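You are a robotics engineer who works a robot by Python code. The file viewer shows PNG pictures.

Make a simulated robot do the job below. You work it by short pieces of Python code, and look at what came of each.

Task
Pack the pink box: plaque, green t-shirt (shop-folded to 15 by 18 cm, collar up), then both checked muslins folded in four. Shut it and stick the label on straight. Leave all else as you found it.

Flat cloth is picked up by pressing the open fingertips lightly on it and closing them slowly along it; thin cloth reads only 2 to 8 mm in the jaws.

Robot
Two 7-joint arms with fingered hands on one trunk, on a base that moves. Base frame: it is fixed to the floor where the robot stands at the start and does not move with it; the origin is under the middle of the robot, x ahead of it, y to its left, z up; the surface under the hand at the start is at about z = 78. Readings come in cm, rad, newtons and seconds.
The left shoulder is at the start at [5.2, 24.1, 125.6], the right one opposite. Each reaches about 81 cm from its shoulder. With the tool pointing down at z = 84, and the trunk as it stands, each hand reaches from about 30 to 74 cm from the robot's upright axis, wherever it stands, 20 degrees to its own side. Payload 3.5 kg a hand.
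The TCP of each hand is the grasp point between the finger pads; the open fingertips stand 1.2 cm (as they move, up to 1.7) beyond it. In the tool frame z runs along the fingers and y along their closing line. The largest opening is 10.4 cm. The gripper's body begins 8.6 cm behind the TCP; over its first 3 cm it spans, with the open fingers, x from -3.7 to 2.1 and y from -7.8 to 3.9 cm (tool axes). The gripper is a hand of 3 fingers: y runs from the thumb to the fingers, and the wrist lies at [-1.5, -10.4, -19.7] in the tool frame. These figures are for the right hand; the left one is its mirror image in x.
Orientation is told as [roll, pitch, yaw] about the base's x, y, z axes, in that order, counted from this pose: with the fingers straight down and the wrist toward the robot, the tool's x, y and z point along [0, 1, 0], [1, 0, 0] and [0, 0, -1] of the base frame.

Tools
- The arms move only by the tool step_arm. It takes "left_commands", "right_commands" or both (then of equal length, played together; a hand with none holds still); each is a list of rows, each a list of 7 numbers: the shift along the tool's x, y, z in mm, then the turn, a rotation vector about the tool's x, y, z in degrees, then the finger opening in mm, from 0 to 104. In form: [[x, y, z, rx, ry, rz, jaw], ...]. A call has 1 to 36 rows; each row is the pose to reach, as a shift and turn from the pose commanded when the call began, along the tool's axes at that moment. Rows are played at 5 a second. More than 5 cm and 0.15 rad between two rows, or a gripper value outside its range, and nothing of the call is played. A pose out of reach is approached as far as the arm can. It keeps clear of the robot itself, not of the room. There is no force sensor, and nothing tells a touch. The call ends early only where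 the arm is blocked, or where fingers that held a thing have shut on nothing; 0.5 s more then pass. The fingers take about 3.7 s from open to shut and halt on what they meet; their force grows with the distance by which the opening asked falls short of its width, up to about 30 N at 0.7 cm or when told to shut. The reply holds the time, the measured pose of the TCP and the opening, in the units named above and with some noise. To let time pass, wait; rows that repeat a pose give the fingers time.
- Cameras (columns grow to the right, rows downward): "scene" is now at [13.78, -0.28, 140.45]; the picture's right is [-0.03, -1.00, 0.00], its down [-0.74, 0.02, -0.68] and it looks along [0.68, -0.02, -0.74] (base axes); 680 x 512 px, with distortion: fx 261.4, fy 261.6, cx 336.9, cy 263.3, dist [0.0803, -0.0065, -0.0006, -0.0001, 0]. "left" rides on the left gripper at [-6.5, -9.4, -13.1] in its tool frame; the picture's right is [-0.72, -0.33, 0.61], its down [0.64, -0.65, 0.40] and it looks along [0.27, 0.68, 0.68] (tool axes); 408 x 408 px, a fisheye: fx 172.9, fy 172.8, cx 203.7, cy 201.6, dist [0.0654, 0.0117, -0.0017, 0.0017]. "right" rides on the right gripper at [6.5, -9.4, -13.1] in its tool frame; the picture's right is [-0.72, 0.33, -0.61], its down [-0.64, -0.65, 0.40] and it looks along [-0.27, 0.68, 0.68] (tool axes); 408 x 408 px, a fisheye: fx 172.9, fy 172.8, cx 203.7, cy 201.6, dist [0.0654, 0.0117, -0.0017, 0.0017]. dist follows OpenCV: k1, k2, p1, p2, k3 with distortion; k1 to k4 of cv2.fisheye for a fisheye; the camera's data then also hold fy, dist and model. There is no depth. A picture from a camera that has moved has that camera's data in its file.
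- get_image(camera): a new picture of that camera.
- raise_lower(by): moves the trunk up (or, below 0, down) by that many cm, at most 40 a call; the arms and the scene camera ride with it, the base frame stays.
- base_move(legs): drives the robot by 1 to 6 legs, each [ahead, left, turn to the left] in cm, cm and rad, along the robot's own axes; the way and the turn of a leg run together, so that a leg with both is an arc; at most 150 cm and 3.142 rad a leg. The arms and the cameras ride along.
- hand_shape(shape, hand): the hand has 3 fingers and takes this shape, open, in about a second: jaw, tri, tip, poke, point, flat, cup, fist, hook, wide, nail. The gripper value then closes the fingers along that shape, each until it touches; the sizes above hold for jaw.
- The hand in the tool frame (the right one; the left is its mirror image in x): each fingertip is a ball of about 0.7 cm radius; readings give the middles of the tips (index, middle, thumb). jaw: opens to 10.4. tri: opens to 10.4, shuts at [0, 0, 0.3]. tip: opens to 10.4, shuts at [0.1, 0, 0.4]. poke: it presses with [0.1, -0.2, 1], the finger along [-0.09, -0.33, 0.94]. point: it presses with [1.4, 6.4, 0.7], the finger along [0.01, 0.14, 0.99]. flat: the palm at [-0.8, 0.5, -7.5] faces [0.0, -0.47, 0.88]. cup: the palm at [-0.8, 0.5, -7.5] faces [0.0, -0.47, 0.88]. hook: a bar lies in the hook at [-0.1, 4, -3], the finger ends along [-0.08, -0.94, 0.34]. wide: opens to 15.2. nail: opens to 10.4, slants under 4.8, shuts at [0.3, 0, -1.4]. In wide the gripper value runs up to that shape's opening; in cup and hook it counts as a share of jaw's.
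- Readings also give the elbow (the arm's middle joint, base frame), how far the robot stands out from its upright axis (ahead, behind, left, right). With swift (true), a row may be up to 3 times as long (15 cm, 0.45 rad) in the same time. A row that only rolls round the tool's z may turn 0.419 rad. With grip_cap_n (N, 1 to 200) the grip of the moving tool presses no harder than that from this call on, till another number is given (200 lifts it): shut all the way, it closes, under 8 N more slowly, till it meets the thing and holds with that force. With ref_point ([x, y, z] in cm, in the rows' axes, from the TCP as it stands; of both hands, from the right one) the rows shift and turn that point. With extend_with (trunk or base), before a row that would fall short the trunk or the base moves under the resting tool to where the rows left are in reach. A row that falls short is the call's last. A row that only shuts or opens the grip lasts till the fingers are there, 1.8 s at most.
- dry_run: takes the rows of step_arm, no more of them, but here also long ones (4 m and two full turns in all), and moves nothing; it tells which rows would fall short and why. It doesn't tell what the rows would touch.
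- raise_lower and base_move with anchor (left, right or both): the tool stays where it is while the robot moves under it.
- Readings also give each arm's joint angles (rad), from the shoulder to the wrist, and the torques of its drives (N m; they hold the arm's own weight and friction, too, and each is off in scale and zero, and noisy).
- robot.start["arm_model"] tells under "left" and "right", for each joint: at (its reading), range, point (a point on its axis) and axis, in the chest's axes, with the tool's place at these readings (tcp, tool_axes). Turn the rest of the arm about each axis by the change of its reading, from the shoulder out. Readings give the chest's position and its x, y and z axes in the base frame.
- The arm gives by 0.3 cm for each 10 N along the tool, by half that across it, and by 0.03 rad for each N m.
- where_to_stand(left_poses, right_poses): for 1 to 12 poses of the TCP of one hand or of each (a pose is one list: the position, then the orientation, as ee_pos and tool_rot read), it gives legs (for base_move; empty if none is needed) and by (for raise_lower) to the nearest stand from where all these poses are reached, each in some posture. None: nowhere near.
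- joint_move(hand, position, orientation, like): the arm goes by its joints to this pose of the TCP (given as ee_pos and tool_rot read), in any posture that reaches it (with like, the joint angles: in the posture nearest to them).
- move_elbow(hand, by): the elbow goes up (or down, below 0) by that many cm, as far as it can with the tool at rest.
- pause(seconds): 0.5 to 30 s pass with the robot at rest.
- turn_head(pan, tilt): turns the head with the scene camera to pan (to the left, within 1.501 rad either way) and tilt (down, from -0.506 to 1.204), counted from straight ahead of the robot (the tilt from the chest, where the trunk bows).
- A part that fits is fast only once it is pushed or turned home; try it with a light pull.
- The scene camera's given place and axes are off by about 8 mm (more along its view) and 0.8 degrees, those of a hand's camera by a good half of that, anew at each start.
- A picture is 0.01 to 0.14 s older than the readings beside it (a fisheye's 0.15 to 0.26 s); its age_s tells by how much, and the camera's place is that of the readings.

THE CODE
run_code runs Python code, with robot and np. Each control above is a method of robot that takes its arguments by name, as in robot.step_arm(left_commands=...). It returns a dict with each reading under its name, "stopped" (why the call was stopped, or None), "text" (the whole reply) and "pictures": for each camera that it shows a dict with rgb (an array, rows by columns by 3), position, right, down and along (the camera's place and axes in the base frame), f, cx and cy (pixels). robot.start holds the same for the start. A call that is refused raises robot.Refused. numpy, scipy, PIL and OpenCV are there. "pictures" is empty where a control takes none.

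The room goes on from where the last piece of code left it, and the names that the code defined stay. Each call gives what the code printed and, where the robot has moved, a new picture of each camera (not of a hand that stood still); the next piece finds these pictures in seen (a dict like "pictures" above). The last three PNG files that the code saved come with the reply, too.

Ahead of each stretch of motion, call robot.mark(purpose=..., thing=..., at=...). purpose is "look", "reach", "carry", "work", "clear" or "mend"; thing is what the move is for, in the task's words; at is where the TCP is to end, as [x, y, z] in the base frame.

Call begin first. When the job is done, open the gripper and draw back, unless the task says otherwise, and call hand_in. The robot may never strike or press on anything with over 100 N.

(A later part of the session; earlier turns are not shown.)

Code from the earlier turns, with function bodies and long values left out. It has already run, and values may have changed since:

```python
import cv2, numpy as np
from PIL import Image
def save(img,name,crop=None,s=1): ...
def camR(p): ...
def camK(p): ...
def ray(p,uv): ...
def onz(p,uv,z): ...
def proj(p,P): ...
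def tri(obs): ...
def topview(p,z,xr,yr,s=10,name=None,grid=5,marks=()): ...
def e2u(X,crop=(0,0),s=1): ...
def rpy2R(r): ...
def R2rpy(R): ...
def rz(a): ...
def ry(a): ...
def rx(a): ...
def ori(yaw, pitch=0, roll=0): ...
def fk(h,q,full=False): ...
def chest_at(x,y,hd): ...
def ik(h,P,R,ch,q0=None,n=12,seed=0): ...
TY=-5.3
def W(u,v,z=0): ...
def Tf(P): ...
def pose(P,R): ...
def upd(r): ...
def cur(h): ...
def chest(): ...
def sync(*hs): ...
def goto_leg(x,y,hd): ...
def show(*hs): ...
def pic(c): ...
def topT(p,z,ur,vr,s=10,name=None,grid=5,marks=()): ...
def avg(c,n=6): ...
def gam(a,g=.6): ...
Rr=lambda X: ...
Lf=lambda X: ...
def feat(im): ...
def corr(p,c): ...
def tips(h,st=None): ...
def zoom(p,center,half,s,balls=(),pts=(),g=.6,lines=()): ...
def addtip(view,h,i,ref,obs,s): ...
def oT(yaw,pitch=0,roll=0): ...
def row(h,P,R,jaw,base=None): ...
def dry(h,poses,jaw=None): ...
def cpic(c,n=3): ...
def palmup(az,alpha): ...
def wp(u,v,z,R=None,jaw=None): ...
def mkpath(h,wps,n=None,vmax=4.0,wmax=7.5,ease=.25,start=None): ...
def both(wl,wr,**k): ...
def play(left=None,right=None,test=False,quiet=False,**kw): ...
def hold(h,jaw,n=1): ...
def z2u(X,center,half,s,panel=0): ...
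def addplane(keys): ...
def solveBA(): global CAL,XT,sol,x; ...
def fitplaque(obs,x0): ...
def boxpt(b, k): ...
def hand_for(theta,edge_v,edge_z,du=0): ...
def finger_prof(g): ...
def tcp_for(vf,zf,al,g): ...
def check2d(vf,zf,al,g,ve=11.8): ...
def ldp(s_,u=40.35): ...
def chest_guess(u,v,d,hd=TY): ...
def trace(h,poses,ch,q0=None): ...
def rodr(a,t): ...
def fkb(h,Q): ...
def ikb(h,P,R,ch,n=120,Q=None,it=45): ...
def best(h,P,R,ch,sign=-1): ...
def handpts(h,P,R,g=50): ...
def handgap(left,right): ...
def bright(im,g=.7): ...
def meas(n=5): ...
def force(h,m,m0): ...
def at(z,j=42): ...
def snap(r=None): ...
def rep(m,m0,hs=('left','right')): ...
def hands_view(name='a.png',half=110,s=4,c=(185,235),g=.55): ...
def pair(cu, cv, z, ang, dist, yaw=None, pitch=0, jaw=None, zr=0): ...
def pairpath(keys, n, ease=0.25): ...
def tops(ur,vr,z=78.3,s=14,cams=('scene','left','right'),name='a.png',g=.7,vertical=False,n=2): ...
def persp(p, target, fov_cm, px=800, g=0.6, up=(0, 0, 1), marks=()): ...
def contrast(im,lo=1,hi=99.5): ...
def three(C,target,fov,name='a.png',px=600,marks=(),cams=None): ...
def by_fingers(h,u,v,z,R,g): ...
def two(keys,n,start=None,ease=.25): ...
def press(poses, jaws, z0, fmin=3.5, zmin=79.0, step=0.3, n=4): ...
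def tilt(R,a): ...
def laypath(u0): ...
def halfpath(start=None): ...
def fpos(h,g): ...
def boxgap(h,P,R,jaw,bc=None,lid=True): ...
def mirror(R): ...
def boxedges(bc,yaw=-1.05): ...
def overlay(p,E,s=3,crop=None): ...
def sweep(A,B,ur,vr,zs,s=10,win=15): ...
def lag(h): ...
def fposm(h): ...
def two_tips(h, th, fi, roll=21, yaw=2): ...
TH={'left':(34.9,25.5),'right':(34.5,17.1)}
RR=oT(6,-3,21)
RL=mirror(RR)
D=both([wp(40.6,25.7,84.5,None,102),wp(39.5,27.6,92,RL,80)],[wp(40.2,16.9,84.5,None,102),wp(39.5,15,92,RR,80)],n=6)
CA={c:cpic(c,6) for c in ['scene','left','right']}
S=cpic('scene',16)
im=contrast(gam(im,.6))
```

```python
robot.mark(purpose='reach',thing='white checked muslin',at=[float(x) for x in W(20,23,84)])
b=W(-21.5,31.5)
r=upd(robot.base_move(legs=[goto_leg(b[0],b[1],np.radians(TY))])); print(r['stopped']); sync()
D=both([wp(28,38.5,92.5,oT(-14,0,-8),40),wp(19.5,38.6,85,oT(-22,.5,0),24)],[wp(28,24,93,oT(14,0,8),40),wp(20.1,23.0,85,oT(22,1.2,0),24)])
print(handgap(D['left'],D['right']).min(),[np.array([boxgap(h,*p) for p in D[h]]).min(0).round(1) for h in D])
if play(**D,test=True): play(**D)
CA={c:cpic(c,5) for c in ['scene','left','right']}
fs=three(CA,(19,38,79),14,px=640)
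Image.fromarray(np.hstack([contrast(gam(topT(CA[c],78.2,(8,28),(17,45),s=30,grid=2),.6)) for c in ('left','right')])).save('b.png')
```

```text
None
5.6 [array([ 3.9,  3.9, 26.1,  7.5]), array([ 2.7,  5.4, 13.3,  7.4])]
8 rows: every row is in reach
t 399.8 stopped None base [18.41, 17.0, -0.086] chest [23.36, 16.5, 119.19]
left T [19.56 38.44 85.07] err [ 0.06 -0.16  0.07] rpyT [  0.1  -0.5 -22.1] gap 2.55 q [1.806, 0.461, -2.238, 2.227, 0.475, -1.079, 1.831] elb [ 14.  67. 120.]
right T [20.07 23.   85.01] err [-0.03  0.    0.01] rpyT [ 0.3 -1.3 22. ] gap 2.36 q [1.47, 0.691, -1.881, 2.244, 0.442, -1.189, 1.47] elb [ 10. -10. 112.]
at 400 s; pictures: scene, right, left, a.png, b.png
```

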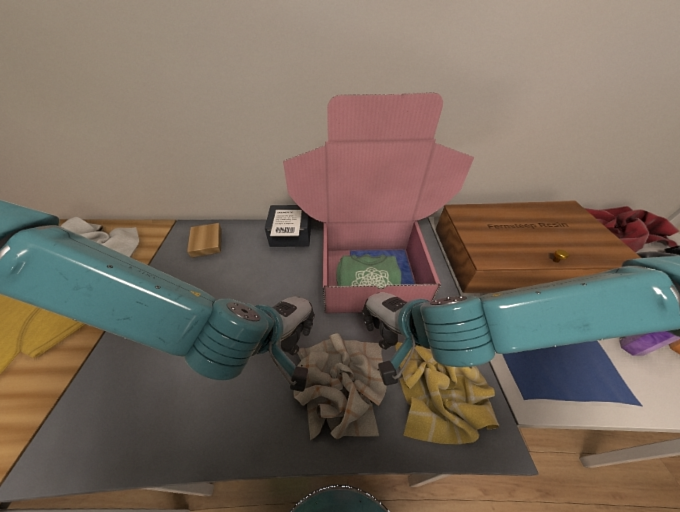

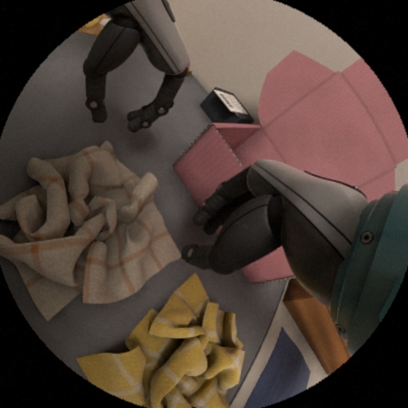

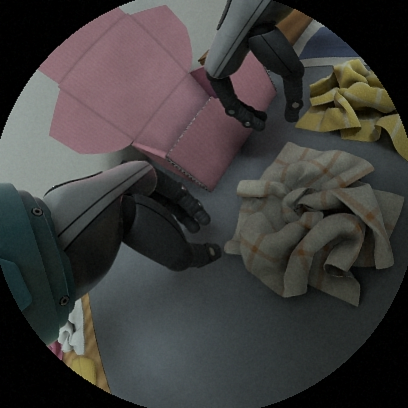

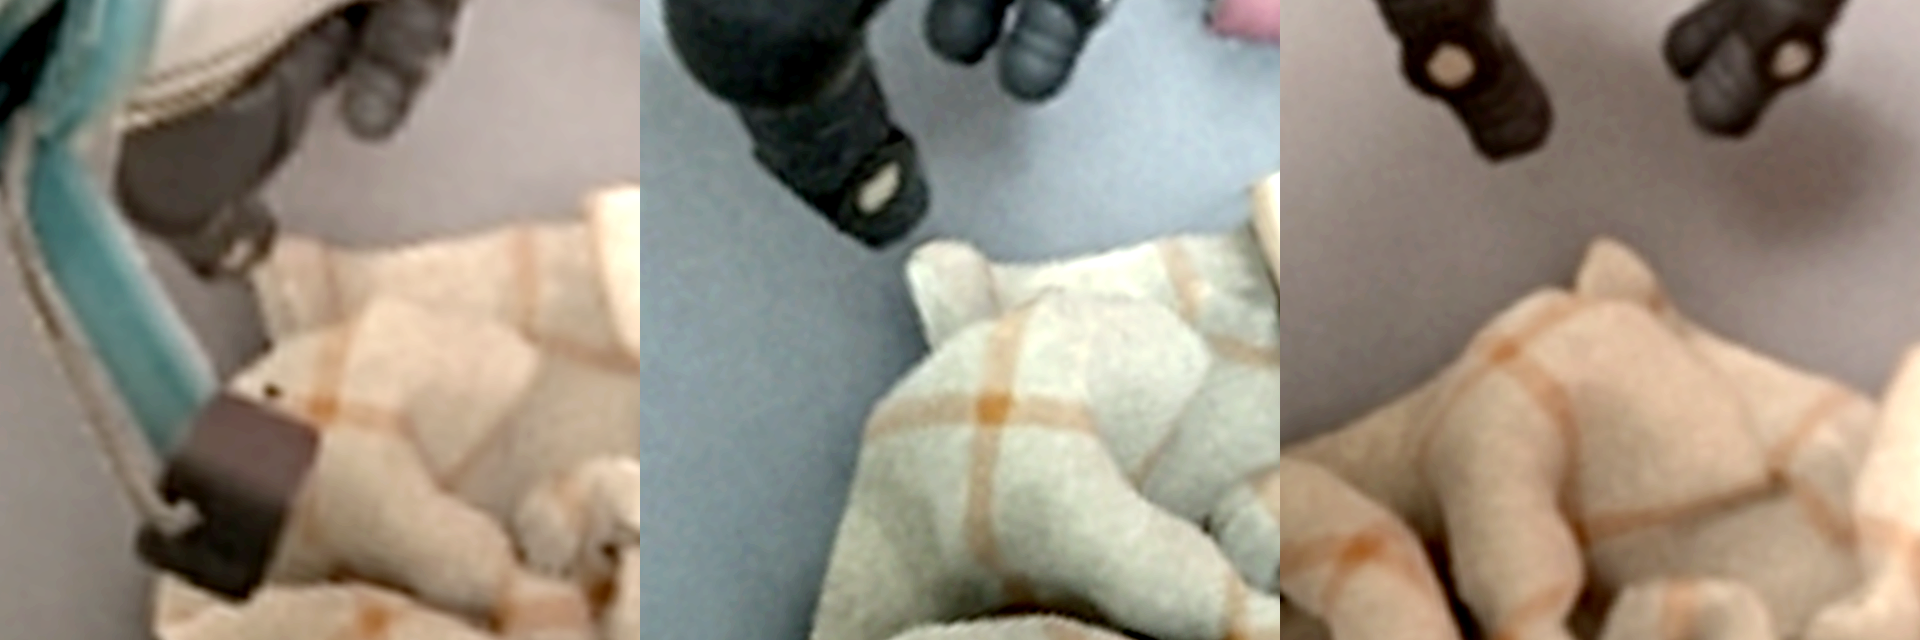

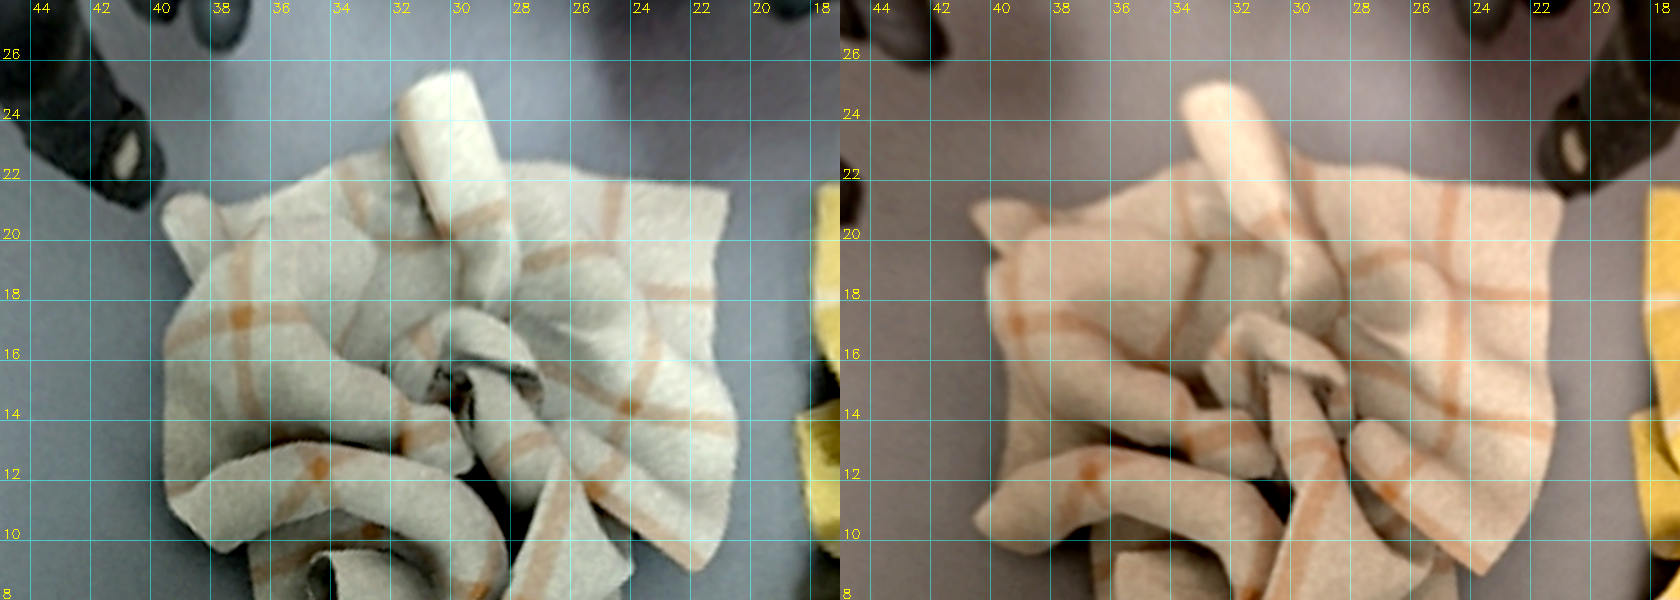

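```python
RL=oT(-58,.5,0); RR=oT(22,1.2,0)
D=both([wp(20.4,39.0,82,RL,24)],[wp(20.4,22.7,82,RR,24)],n=6)
play(**D,quiet=True)
press({'left':(20.4,39.0,RL),'right':(20.4,22.7,RR)},{'left':24,'right':24},79.05,fmin=3,zmin=78.85,step=.12,n=3)
play(left=hold('left',0),right=hold('right',0),quiet=True,grip_cap_n=15)
robot.mark(purpose='carry',thing='white checked muslin',at=[float(x) for x in W(21,25,93)])
D=both([wp(20.6,39.5,83,oT(-52,0,0),0),wp(21,44,93,oT(-35,0,0),0)],[wp(20.4,22.7,83,RR,0),wp(21,24.5,93,RR,0)],vmax=3)
play(**D)
CA={c:cpic(c,4) for c in ['scene','left','right']}
fs=three(CA,(19,33,86),34,px=640)
```

```text
left z 79.05 lag 0.15; right z 79.05 lag 0.22; 
t 406.9 stopped None base [18.41, 17.0, -0.086] chest [23.4, 16.48, 119.11]
left T [21.   43.84 93.06] err [ 0.   -0.16  0.06] rpyT [  0.1  -0.1 -35. ] gap 0.0 q [2.051, 0.798, -2.201, 2.314, 0.803, -0.798, 1.255] elb [  8.  76. 125.]
right T [20.99 24.47 92.99] err [-0.01 -0.03 -0.01] rpyT [ 0.3 -1.3 22. ] gap 0.0 q [1.653, 0.663, -1.763, 2.306, 0.717, -1.278, 1.426] elb [ 11.  -9. 117.]
at 407 s; pictures: scene, right, left, a.png
```

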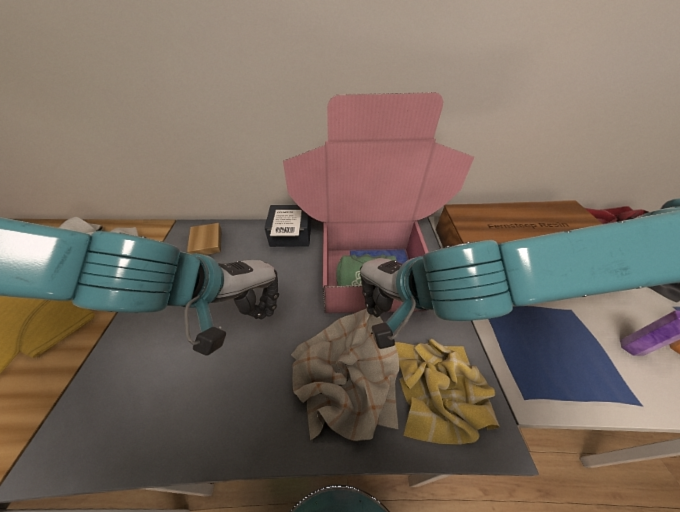

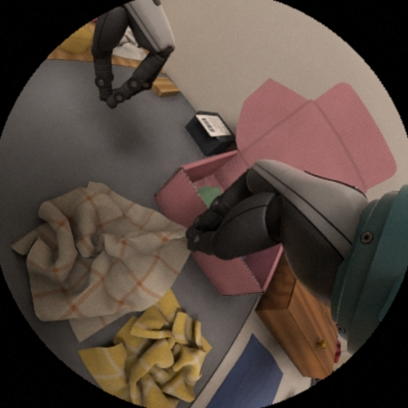

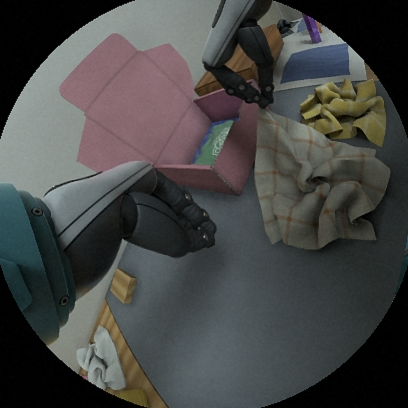

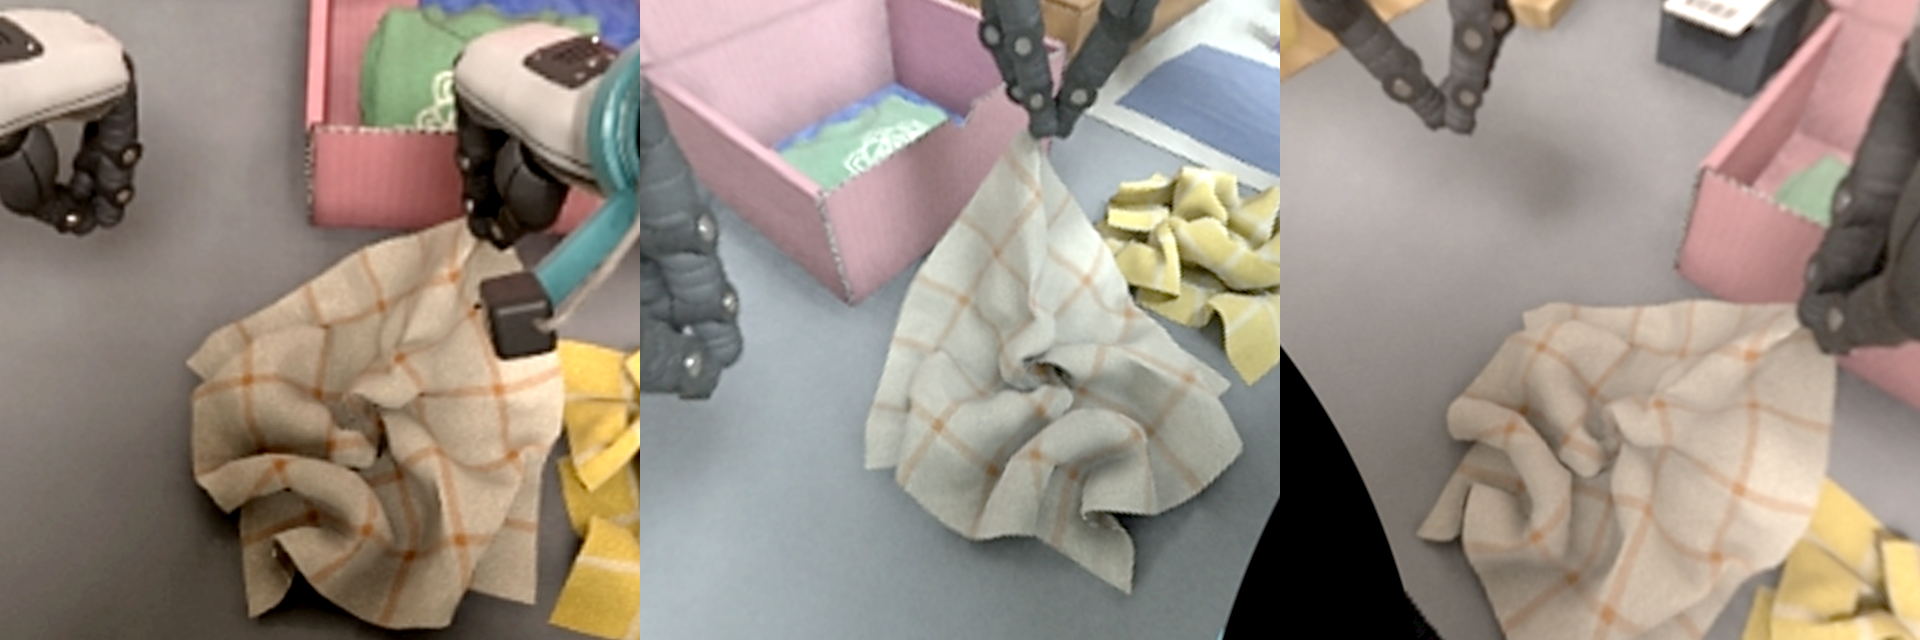

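```python
print(Tf(tri([fs[0]((188,360)),fs[1]((867,468)),fs[2]((1524,313))])[0]).round(1))
Image.fromarray(np.hstack([contrast(gam(topT(CA[c],78.2,(8,28),(25,47),s=30,grid=2),.6)) for c in ('scene','left','right')])).save('b.png')
```

```text
[19.8 40.8 77.9]
at 407 s; pictures: b.png
```

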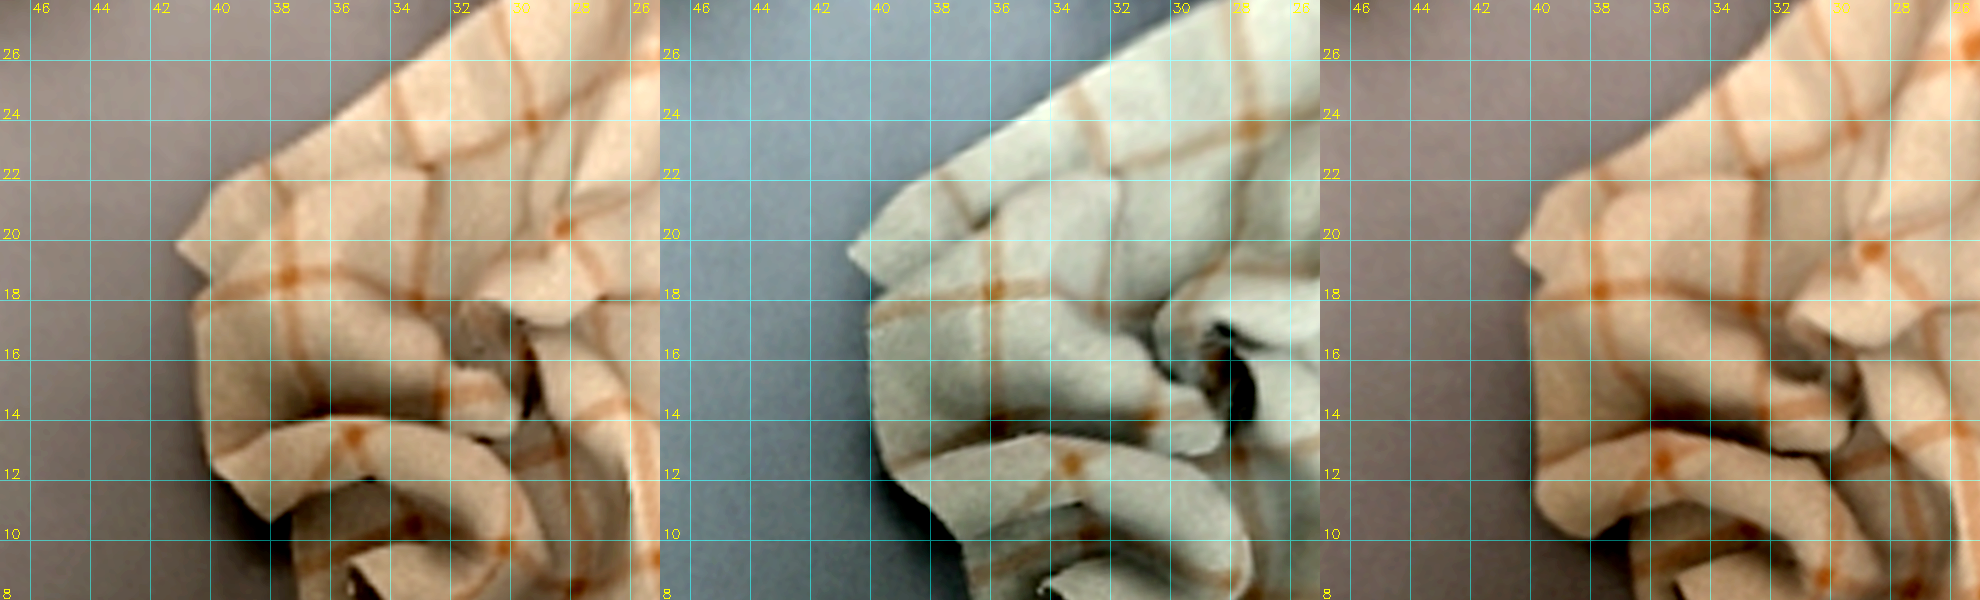

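```python
robot.mark(purpose='mend',thing='white checked muslin',at=[float(x) for x in W(20.9,38.2,79)])
RL=oT(-63,.5,0)
D=both([wp(21,40,85,oT(-55,0,0),18),wp(20.9,38.2,82,RL,21)],[wp(21,25,88.5,RR,0)],n=8)
print(handgap(D['left'],D['right']).min())
play(**D,quiet=True)
CA={c:cpic(c,4) for c in ['left','right']}
t=Tf(tips('left')); print(t.round(1))
Image.fromarray(np.hstack([contrast(gam(topT(CA[c],78.2,(12,28),(30,46),s=40,grid=2,marks=t),.6)) for c in ('left','right')])).save('b.png')
```

```text
5.9
[[21.2 36.3 81.5]
 [22.8 37.  81.6]
 [20.1 39.7 81.7]]
at 409 s; pictures: scene, right, left, b.png
```

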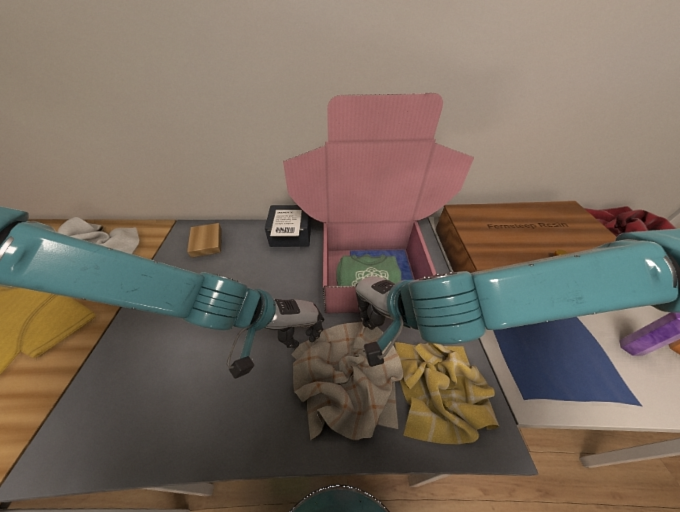

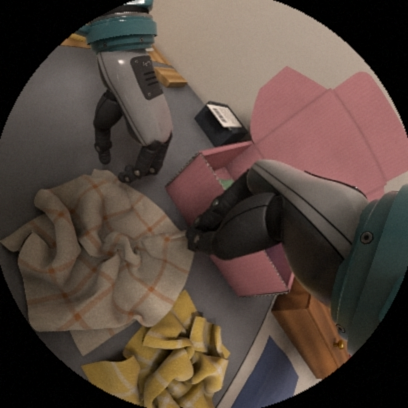

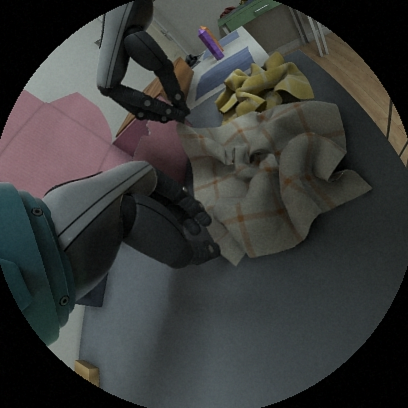

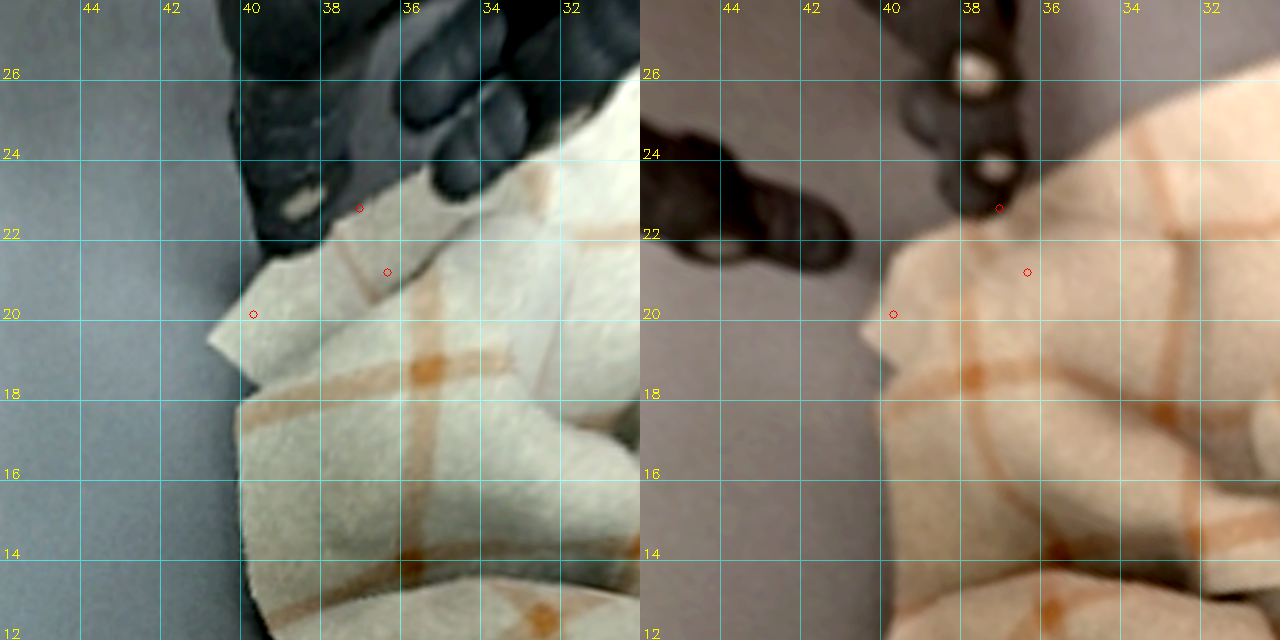

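```python
press({'left':(20.65,38.2,RL)},{'left':21},79.0,fmin=4,zmin=78.85,step=.12,n=3)
play(left=hold('left',0),quiet=True)
robot.mark(purpose='carry',thing='white checked muslin',at=[float(x) for x in W(21,45,93)])
D=both([wp(20.8,38.6,83,oT(-58,0,0),0),wp(21,44.5,93,oT(-50,0,0),0)],[wp(21,26,93,RR,0)],vmax=3)
play(**D)
CA={c:cpic(c,4) for c in ['scene','left','right']}
fs=three(CA,(19,35,86),34,px=640)
```

```text
left z 79.0 lag 0.23; 
t 413.7 stopped None base [18.41, 17.0, -0.086] chest [23.39, 16.52, 119.11]
left T [21.04 44.43 93.03] err [ 0.04 -0.07  0.03] rpyT [  0.2   0.1 -50.2] gap 0.0 q [2.037, 0.869, -2.187, 2.239, 1.047, -0.614, 0.747] elb [  6.  77. 124.]
right T [20.99 25.97 93.02] err [-0.01 -0.03  0.02] rpyT [ 0.3 -1.3 22. ] gap 0.0 q [1.648, 0.609, -1.752, 2.281, 0.719, -1.3, 1.447] elb [ 12.  -7. 117.]
at 414 s; pictures: scene, right, left, a.png
```

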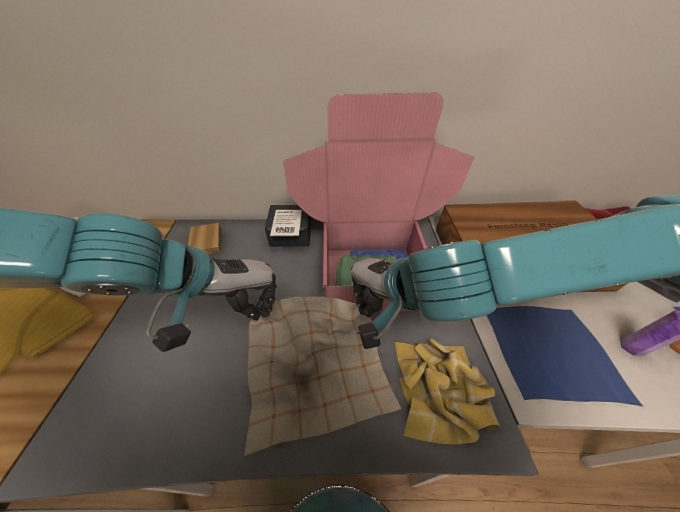

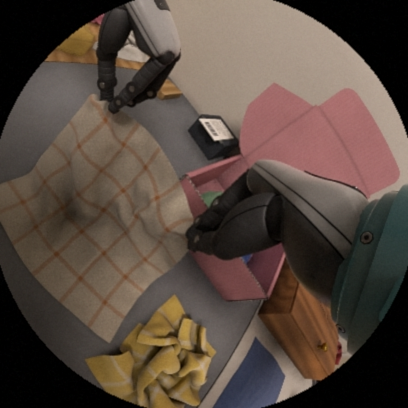

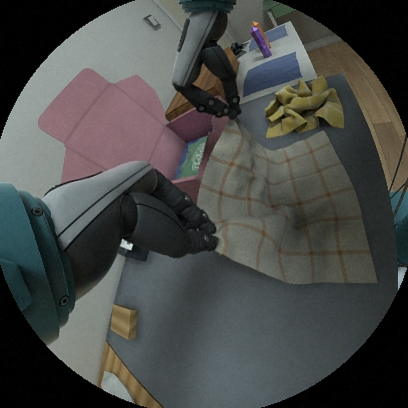

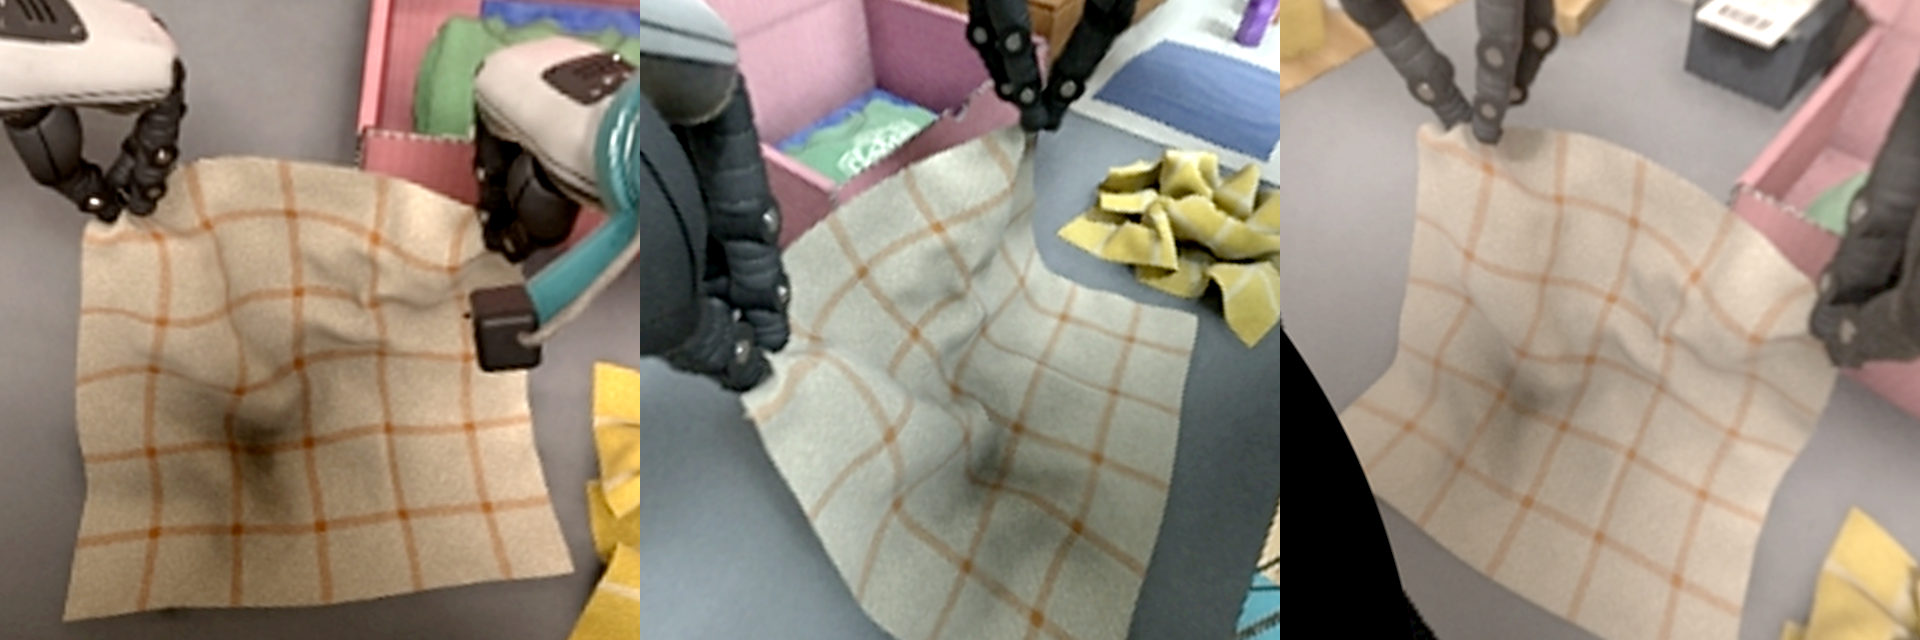

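```python
im=topT(CA['scene'],78.1,(0,30),(16,54),s=26,grid=2); Image.fromarray(gam(im,.6)).save('b.png')
for px in [(65,620),(572,572),(153,533),(236,528),(320,525),(405,515),(487,508),(150,453),(470,427)]:
    p,uv=fs[0](px); print(px,Tf(onz(p,uv,78.1)).round(1))
print(Tf(tri([fs[0]((572,572)),fs[1]((1197,317))])[0]).round(1))
```

```text
(65, 620) [ 3.5 47.1 78.1]
(572, 572) [ 9.  19.9 78.1]
(153, 533) [ 8.6 43.3 78.1]
(236, 528) [ 9.4 38.7 78.1]
(320, 525) [10.1 34.  78.1]
(405, 515) [11.2 29.3 78.1]
(487, 508) [12.1 24.7 78.1]
(150, 453) [13.2 44.3 78.1]
(470, 427) [16.8 25.9 78.1]
[ 8.8 20.1 78.8]
at 414 s; pictures: b.png
```

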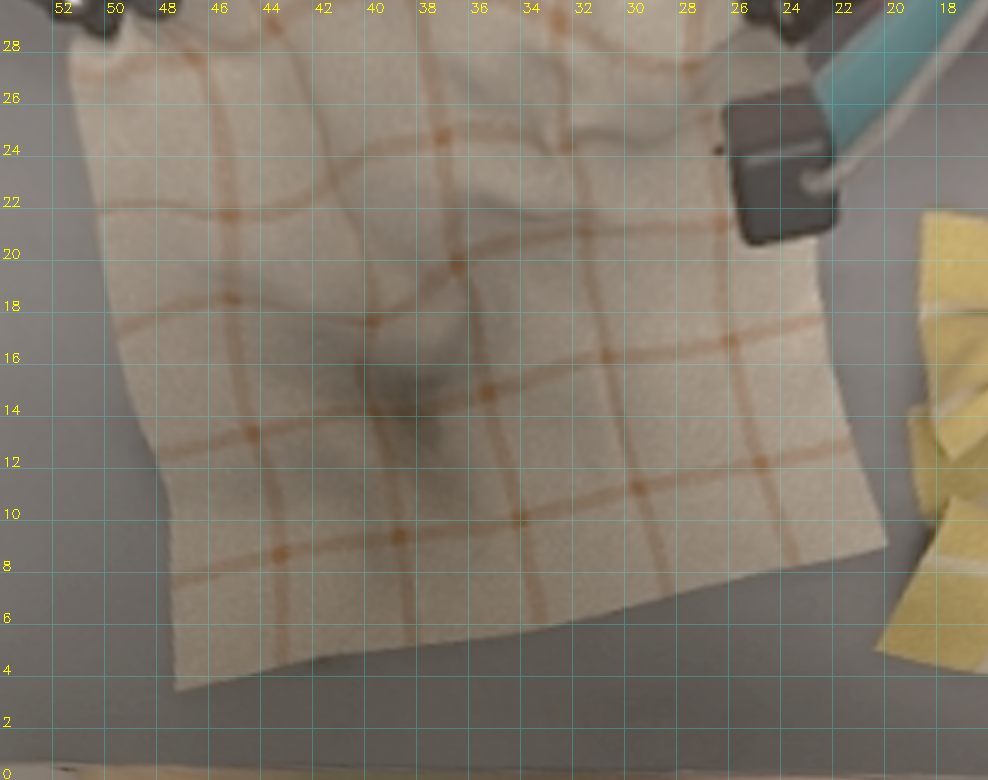

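```python
robot.mark(purpose='work',thing='white checked muslin',at=[float(x) for x in W(28,47.8,93.5)])
D=both([wp(24,47.5,94.5,oT(-55,0,0),0),wp(28,47.8,93.5,oT(-55,0,0),0)],[wp(24,26.3,94.5,oT(22,0,0),0),wp(28,26.3,93.5,oT(22,0,0),0)],vmax=2)
play(**D)
CA={c:cpic(c,4) for c in ['scene','left','right']}
fs=three(CA,(21,37,86),36,px=640)
im=topT(CA['scene'],78.1,(0,30),(16,56),s=24,grid=2); Image.fromarray(gam(im,.6)).save('b.png')
```

```text
t 415.5 stopped None base [18.41, 17.0, -0.086] chest [23.37, 16.51, 119.12]
left T [27.99 47.67 93.55] err [-0.01 -0.13  0.05] rpyT [  0.2   0.1 -54.9] gap 0.0 q [1.97, 0.876, -2.094, 1.922, 1.58, -0.571, 0.059] elb [  6.  77. 123.]
right T [27.97 26.28 93.55] err [-0.03 -0.02  0.05] rpyT [ 0.2 -0.1 21.9] gap 0.0 q [1.674, 0.564, -1.719, 2.004, 0.857, -1.157, 1.243] elb [ 13.  -6. 117.]
at 416 s; pictures: scene, right, left, a.png, b.png
```

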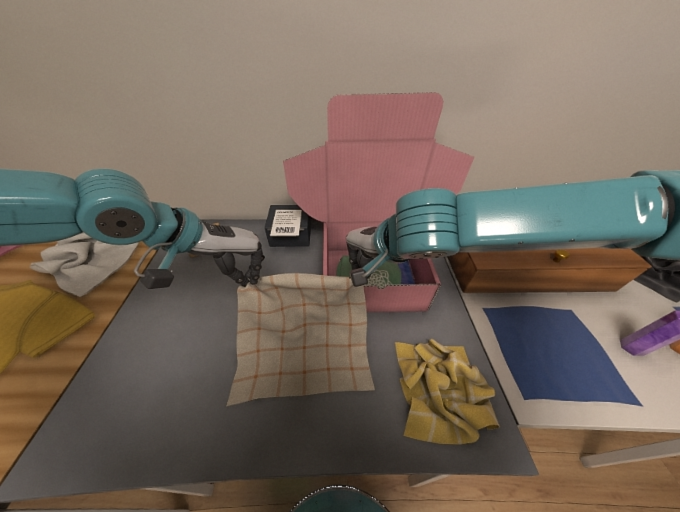

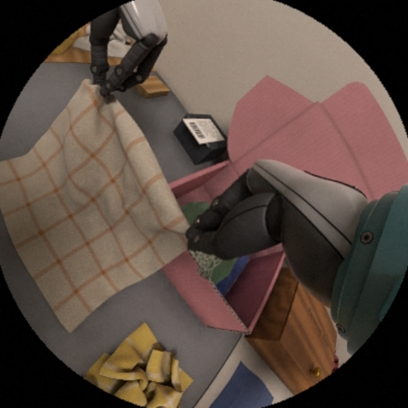

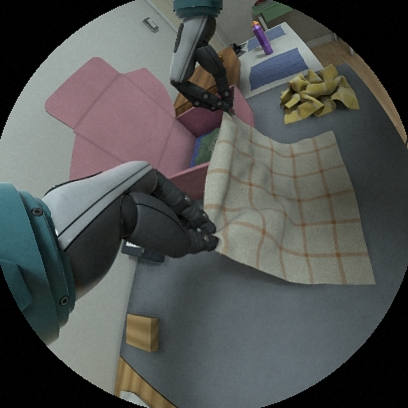

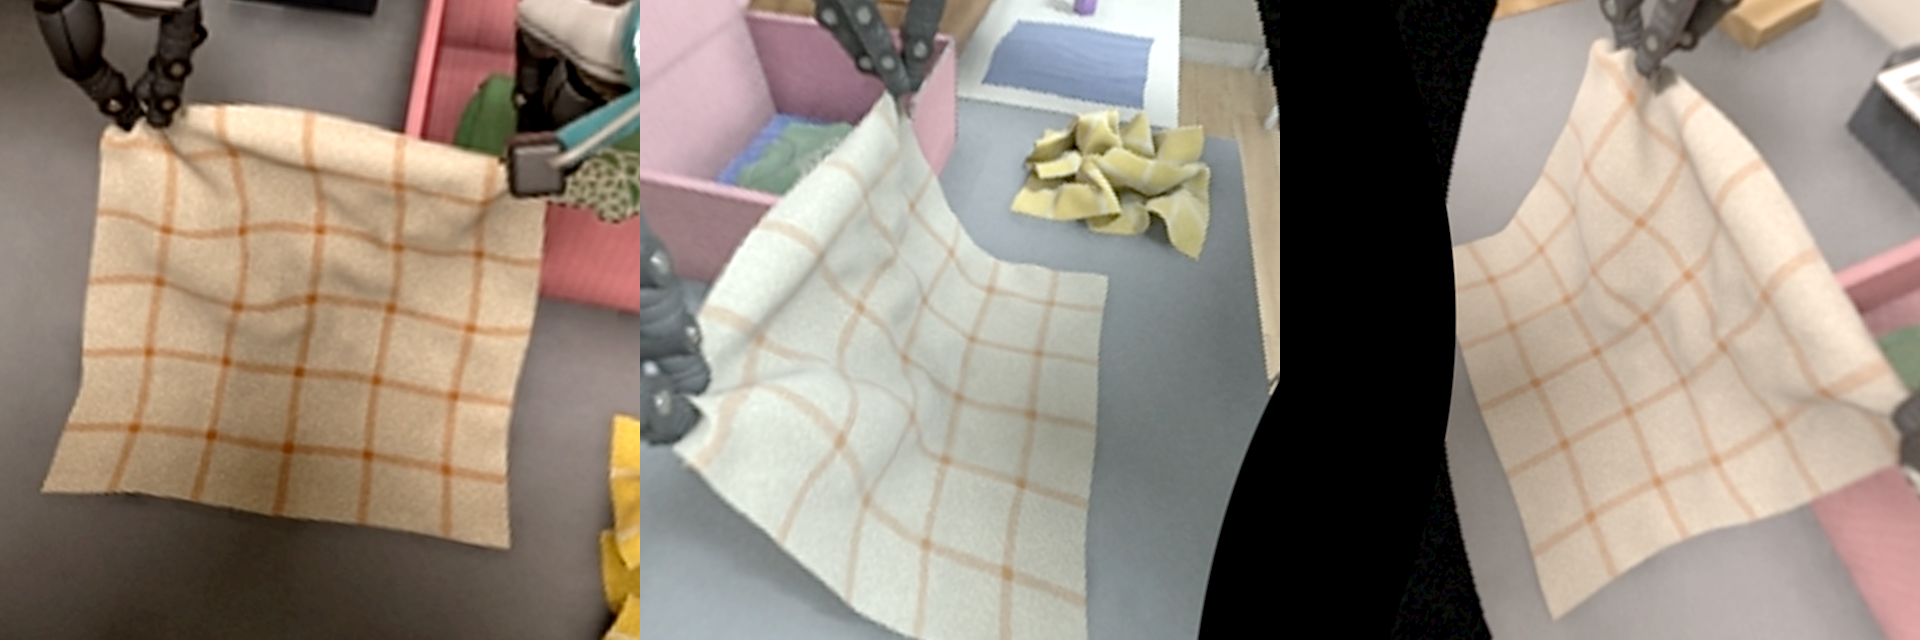

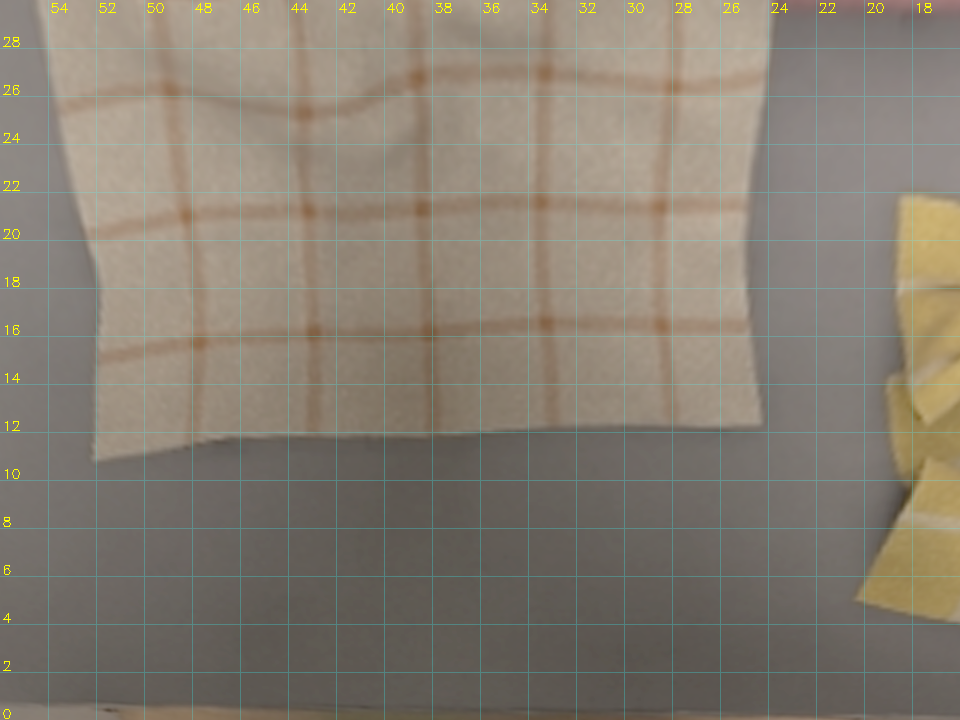

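```python
robot.mark(purpose='work',thing='white checked muslin',at=[float(x) for x in W(13.6,48.6,80)])
K=[(25.2,90,4),(19.5,85.6,12),(14.1,80.2,18)]
D=both([wp(u-.5,48.5,z,tilt(oT(-55),t),0) for u,z,t in K],[wp(u+.6,26.7,z,tilt(oT(30),t),0) for u,z,t in K],vmax=2.4)
if play(**D,test=True): play(**D)
CA={c:cpic(c,4) for c in ['scene','left','right']}
fs=three(CA,(17,38,80),36,px=640)
Image.fromarray(np.hstack([gam(topT(CA[c],78.2,(4,30),(20,56),s=17,grid=2),.6) for c in CA])).save('b.png')
```

```text
11 rows: every row is in reach
t 418.4 stopped None base [18.41, 17.0, -0.086] chest [23.36, 16.51, 119.19]
left T [13.6  48.39 80.2 ] err [-0.   -0.11  0.  ] rpyT [ 14.6 -10.2 -56.1] gap 0.0 q [1.133, 1.154, -1.92, 2.353, -0.173, -0.677, 0.958] elb [ -3.  82. 110.]
right T [14.66 26.71 80.25] err [-0.04  0.01  0.05] rpyT [ -9.  -15.4  31. ] gap 0.0 q [1.185, 0.534, -2.044, 2.269, -0.208, -1.438, 1.532] elb [  9.  -6. 104.]
at 418 s; pictures: scene, right, left, a.png, b.png
```

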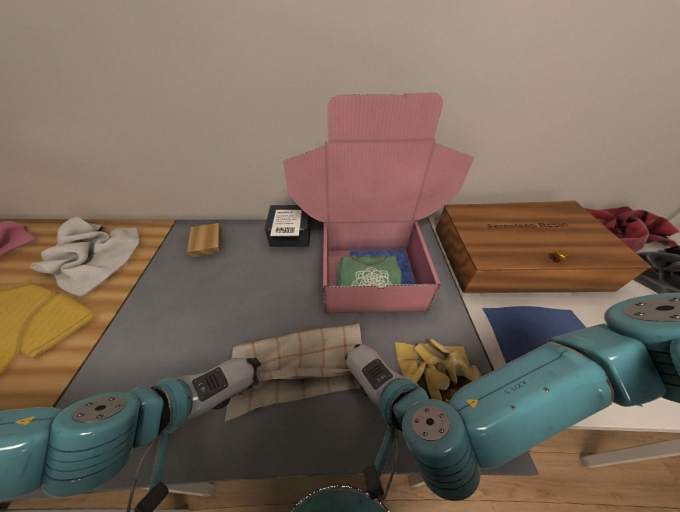

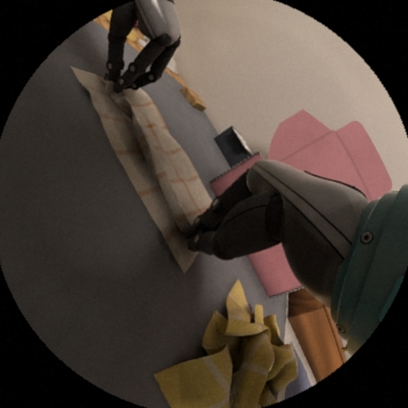

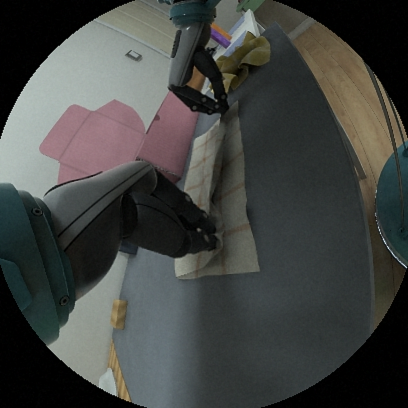

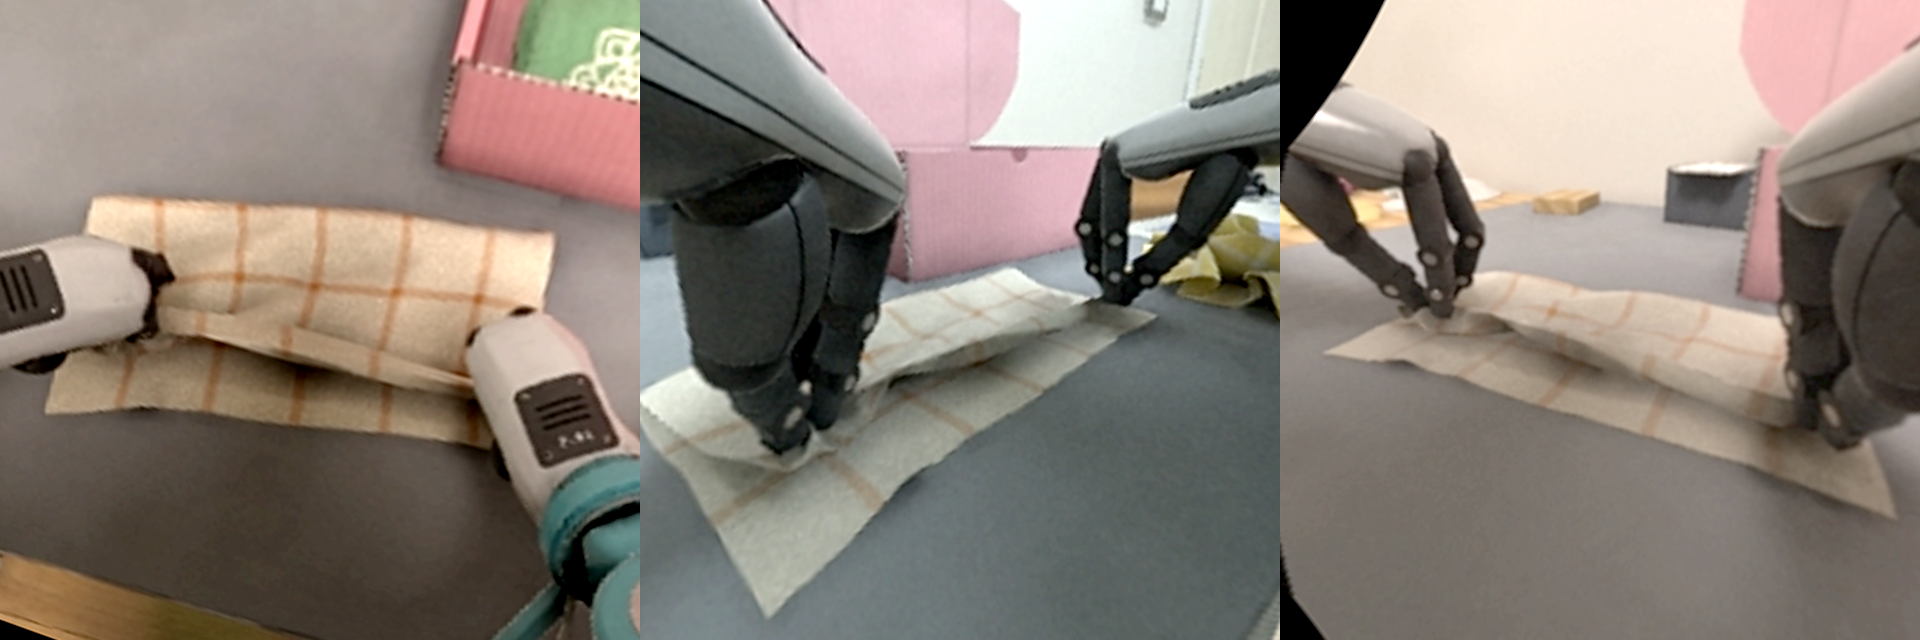

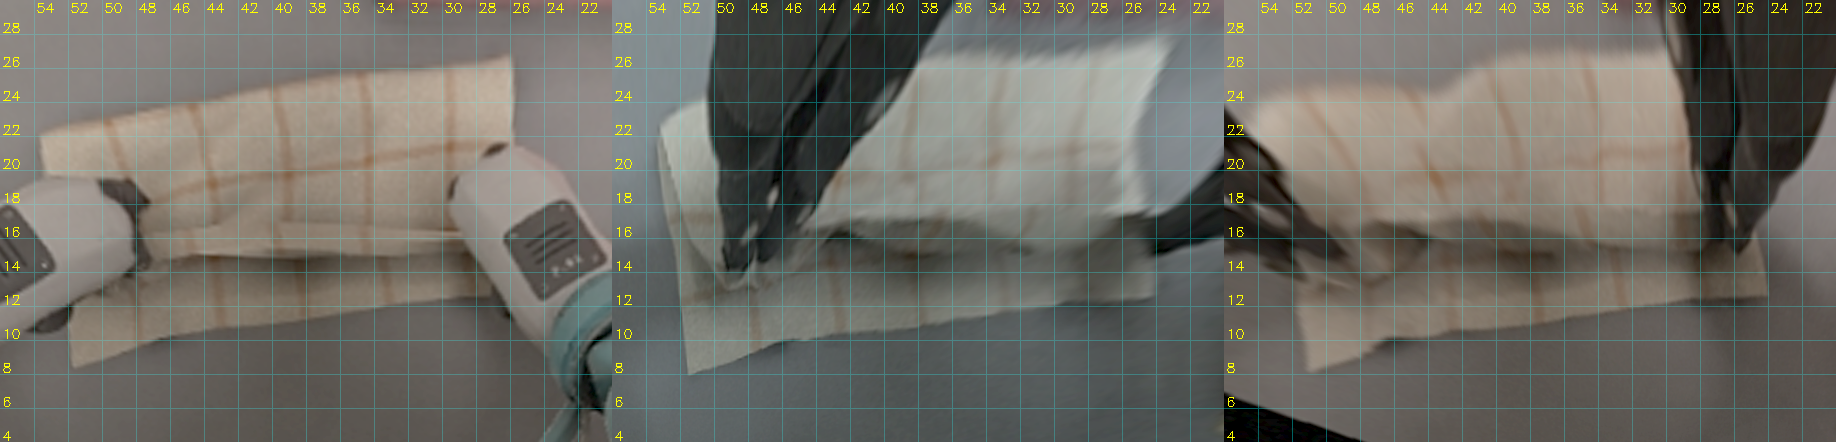

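```python
play(left=hold('left',22),right=hold('right',22),quiet=True)
robot.mark(purpose='clear',thing='white checked muslin',at=[float(x) for x in W(13,50,86)])
D=both([wp(12.3,49,82.3,tilt(oT(-55),12),22),wp(12.5,50.5,86.5,oT(-70,0,0),22)],[wp(13.6,26.4,82.3,tilt(oT(30),12),22),wp(16,28,87,oT(40,0,0),22)],n=7)
if play(**D,test=True): play(**D)
CA={c:cpic(c,4) for c in ['scene','left','right']}
fs=three(CA,(17,38,79),36,px=640)
Image.fromarray(np.hstack([gam(topT(CA[c],78.3,(4,30),(20,56),s=17,grid=2),.6) for c in CA])).save('b.png')
```

```text
7 rows: every row is in reach
t 422.0 stopped None base [18.41, 17.0, -0.086] chest [23.36, 16.51, 119.19]
left T [12.43 50.37 86.45] err [-0.07 -0.13 -0.05] rpyT [  0.2  -0.3 -69.9] gap 2.33 q [1.765, 1.218, -2.171, 2.335, 1.213, -0.52, -0.052] elb [ -2.  83. 118.]
right T [15.99 28.01 87.05] err [-0.01  0.01  0.05] rpyT [ 0.1 -0.2 39.9] gap 2.09 q [1.515, 0.599, -1.864, 2.299, 0.548, -1.121, 1.271] elb [ 12.  -7. 113.]
at 422 s; pictures: scene, right, left, a.png, b.png
```

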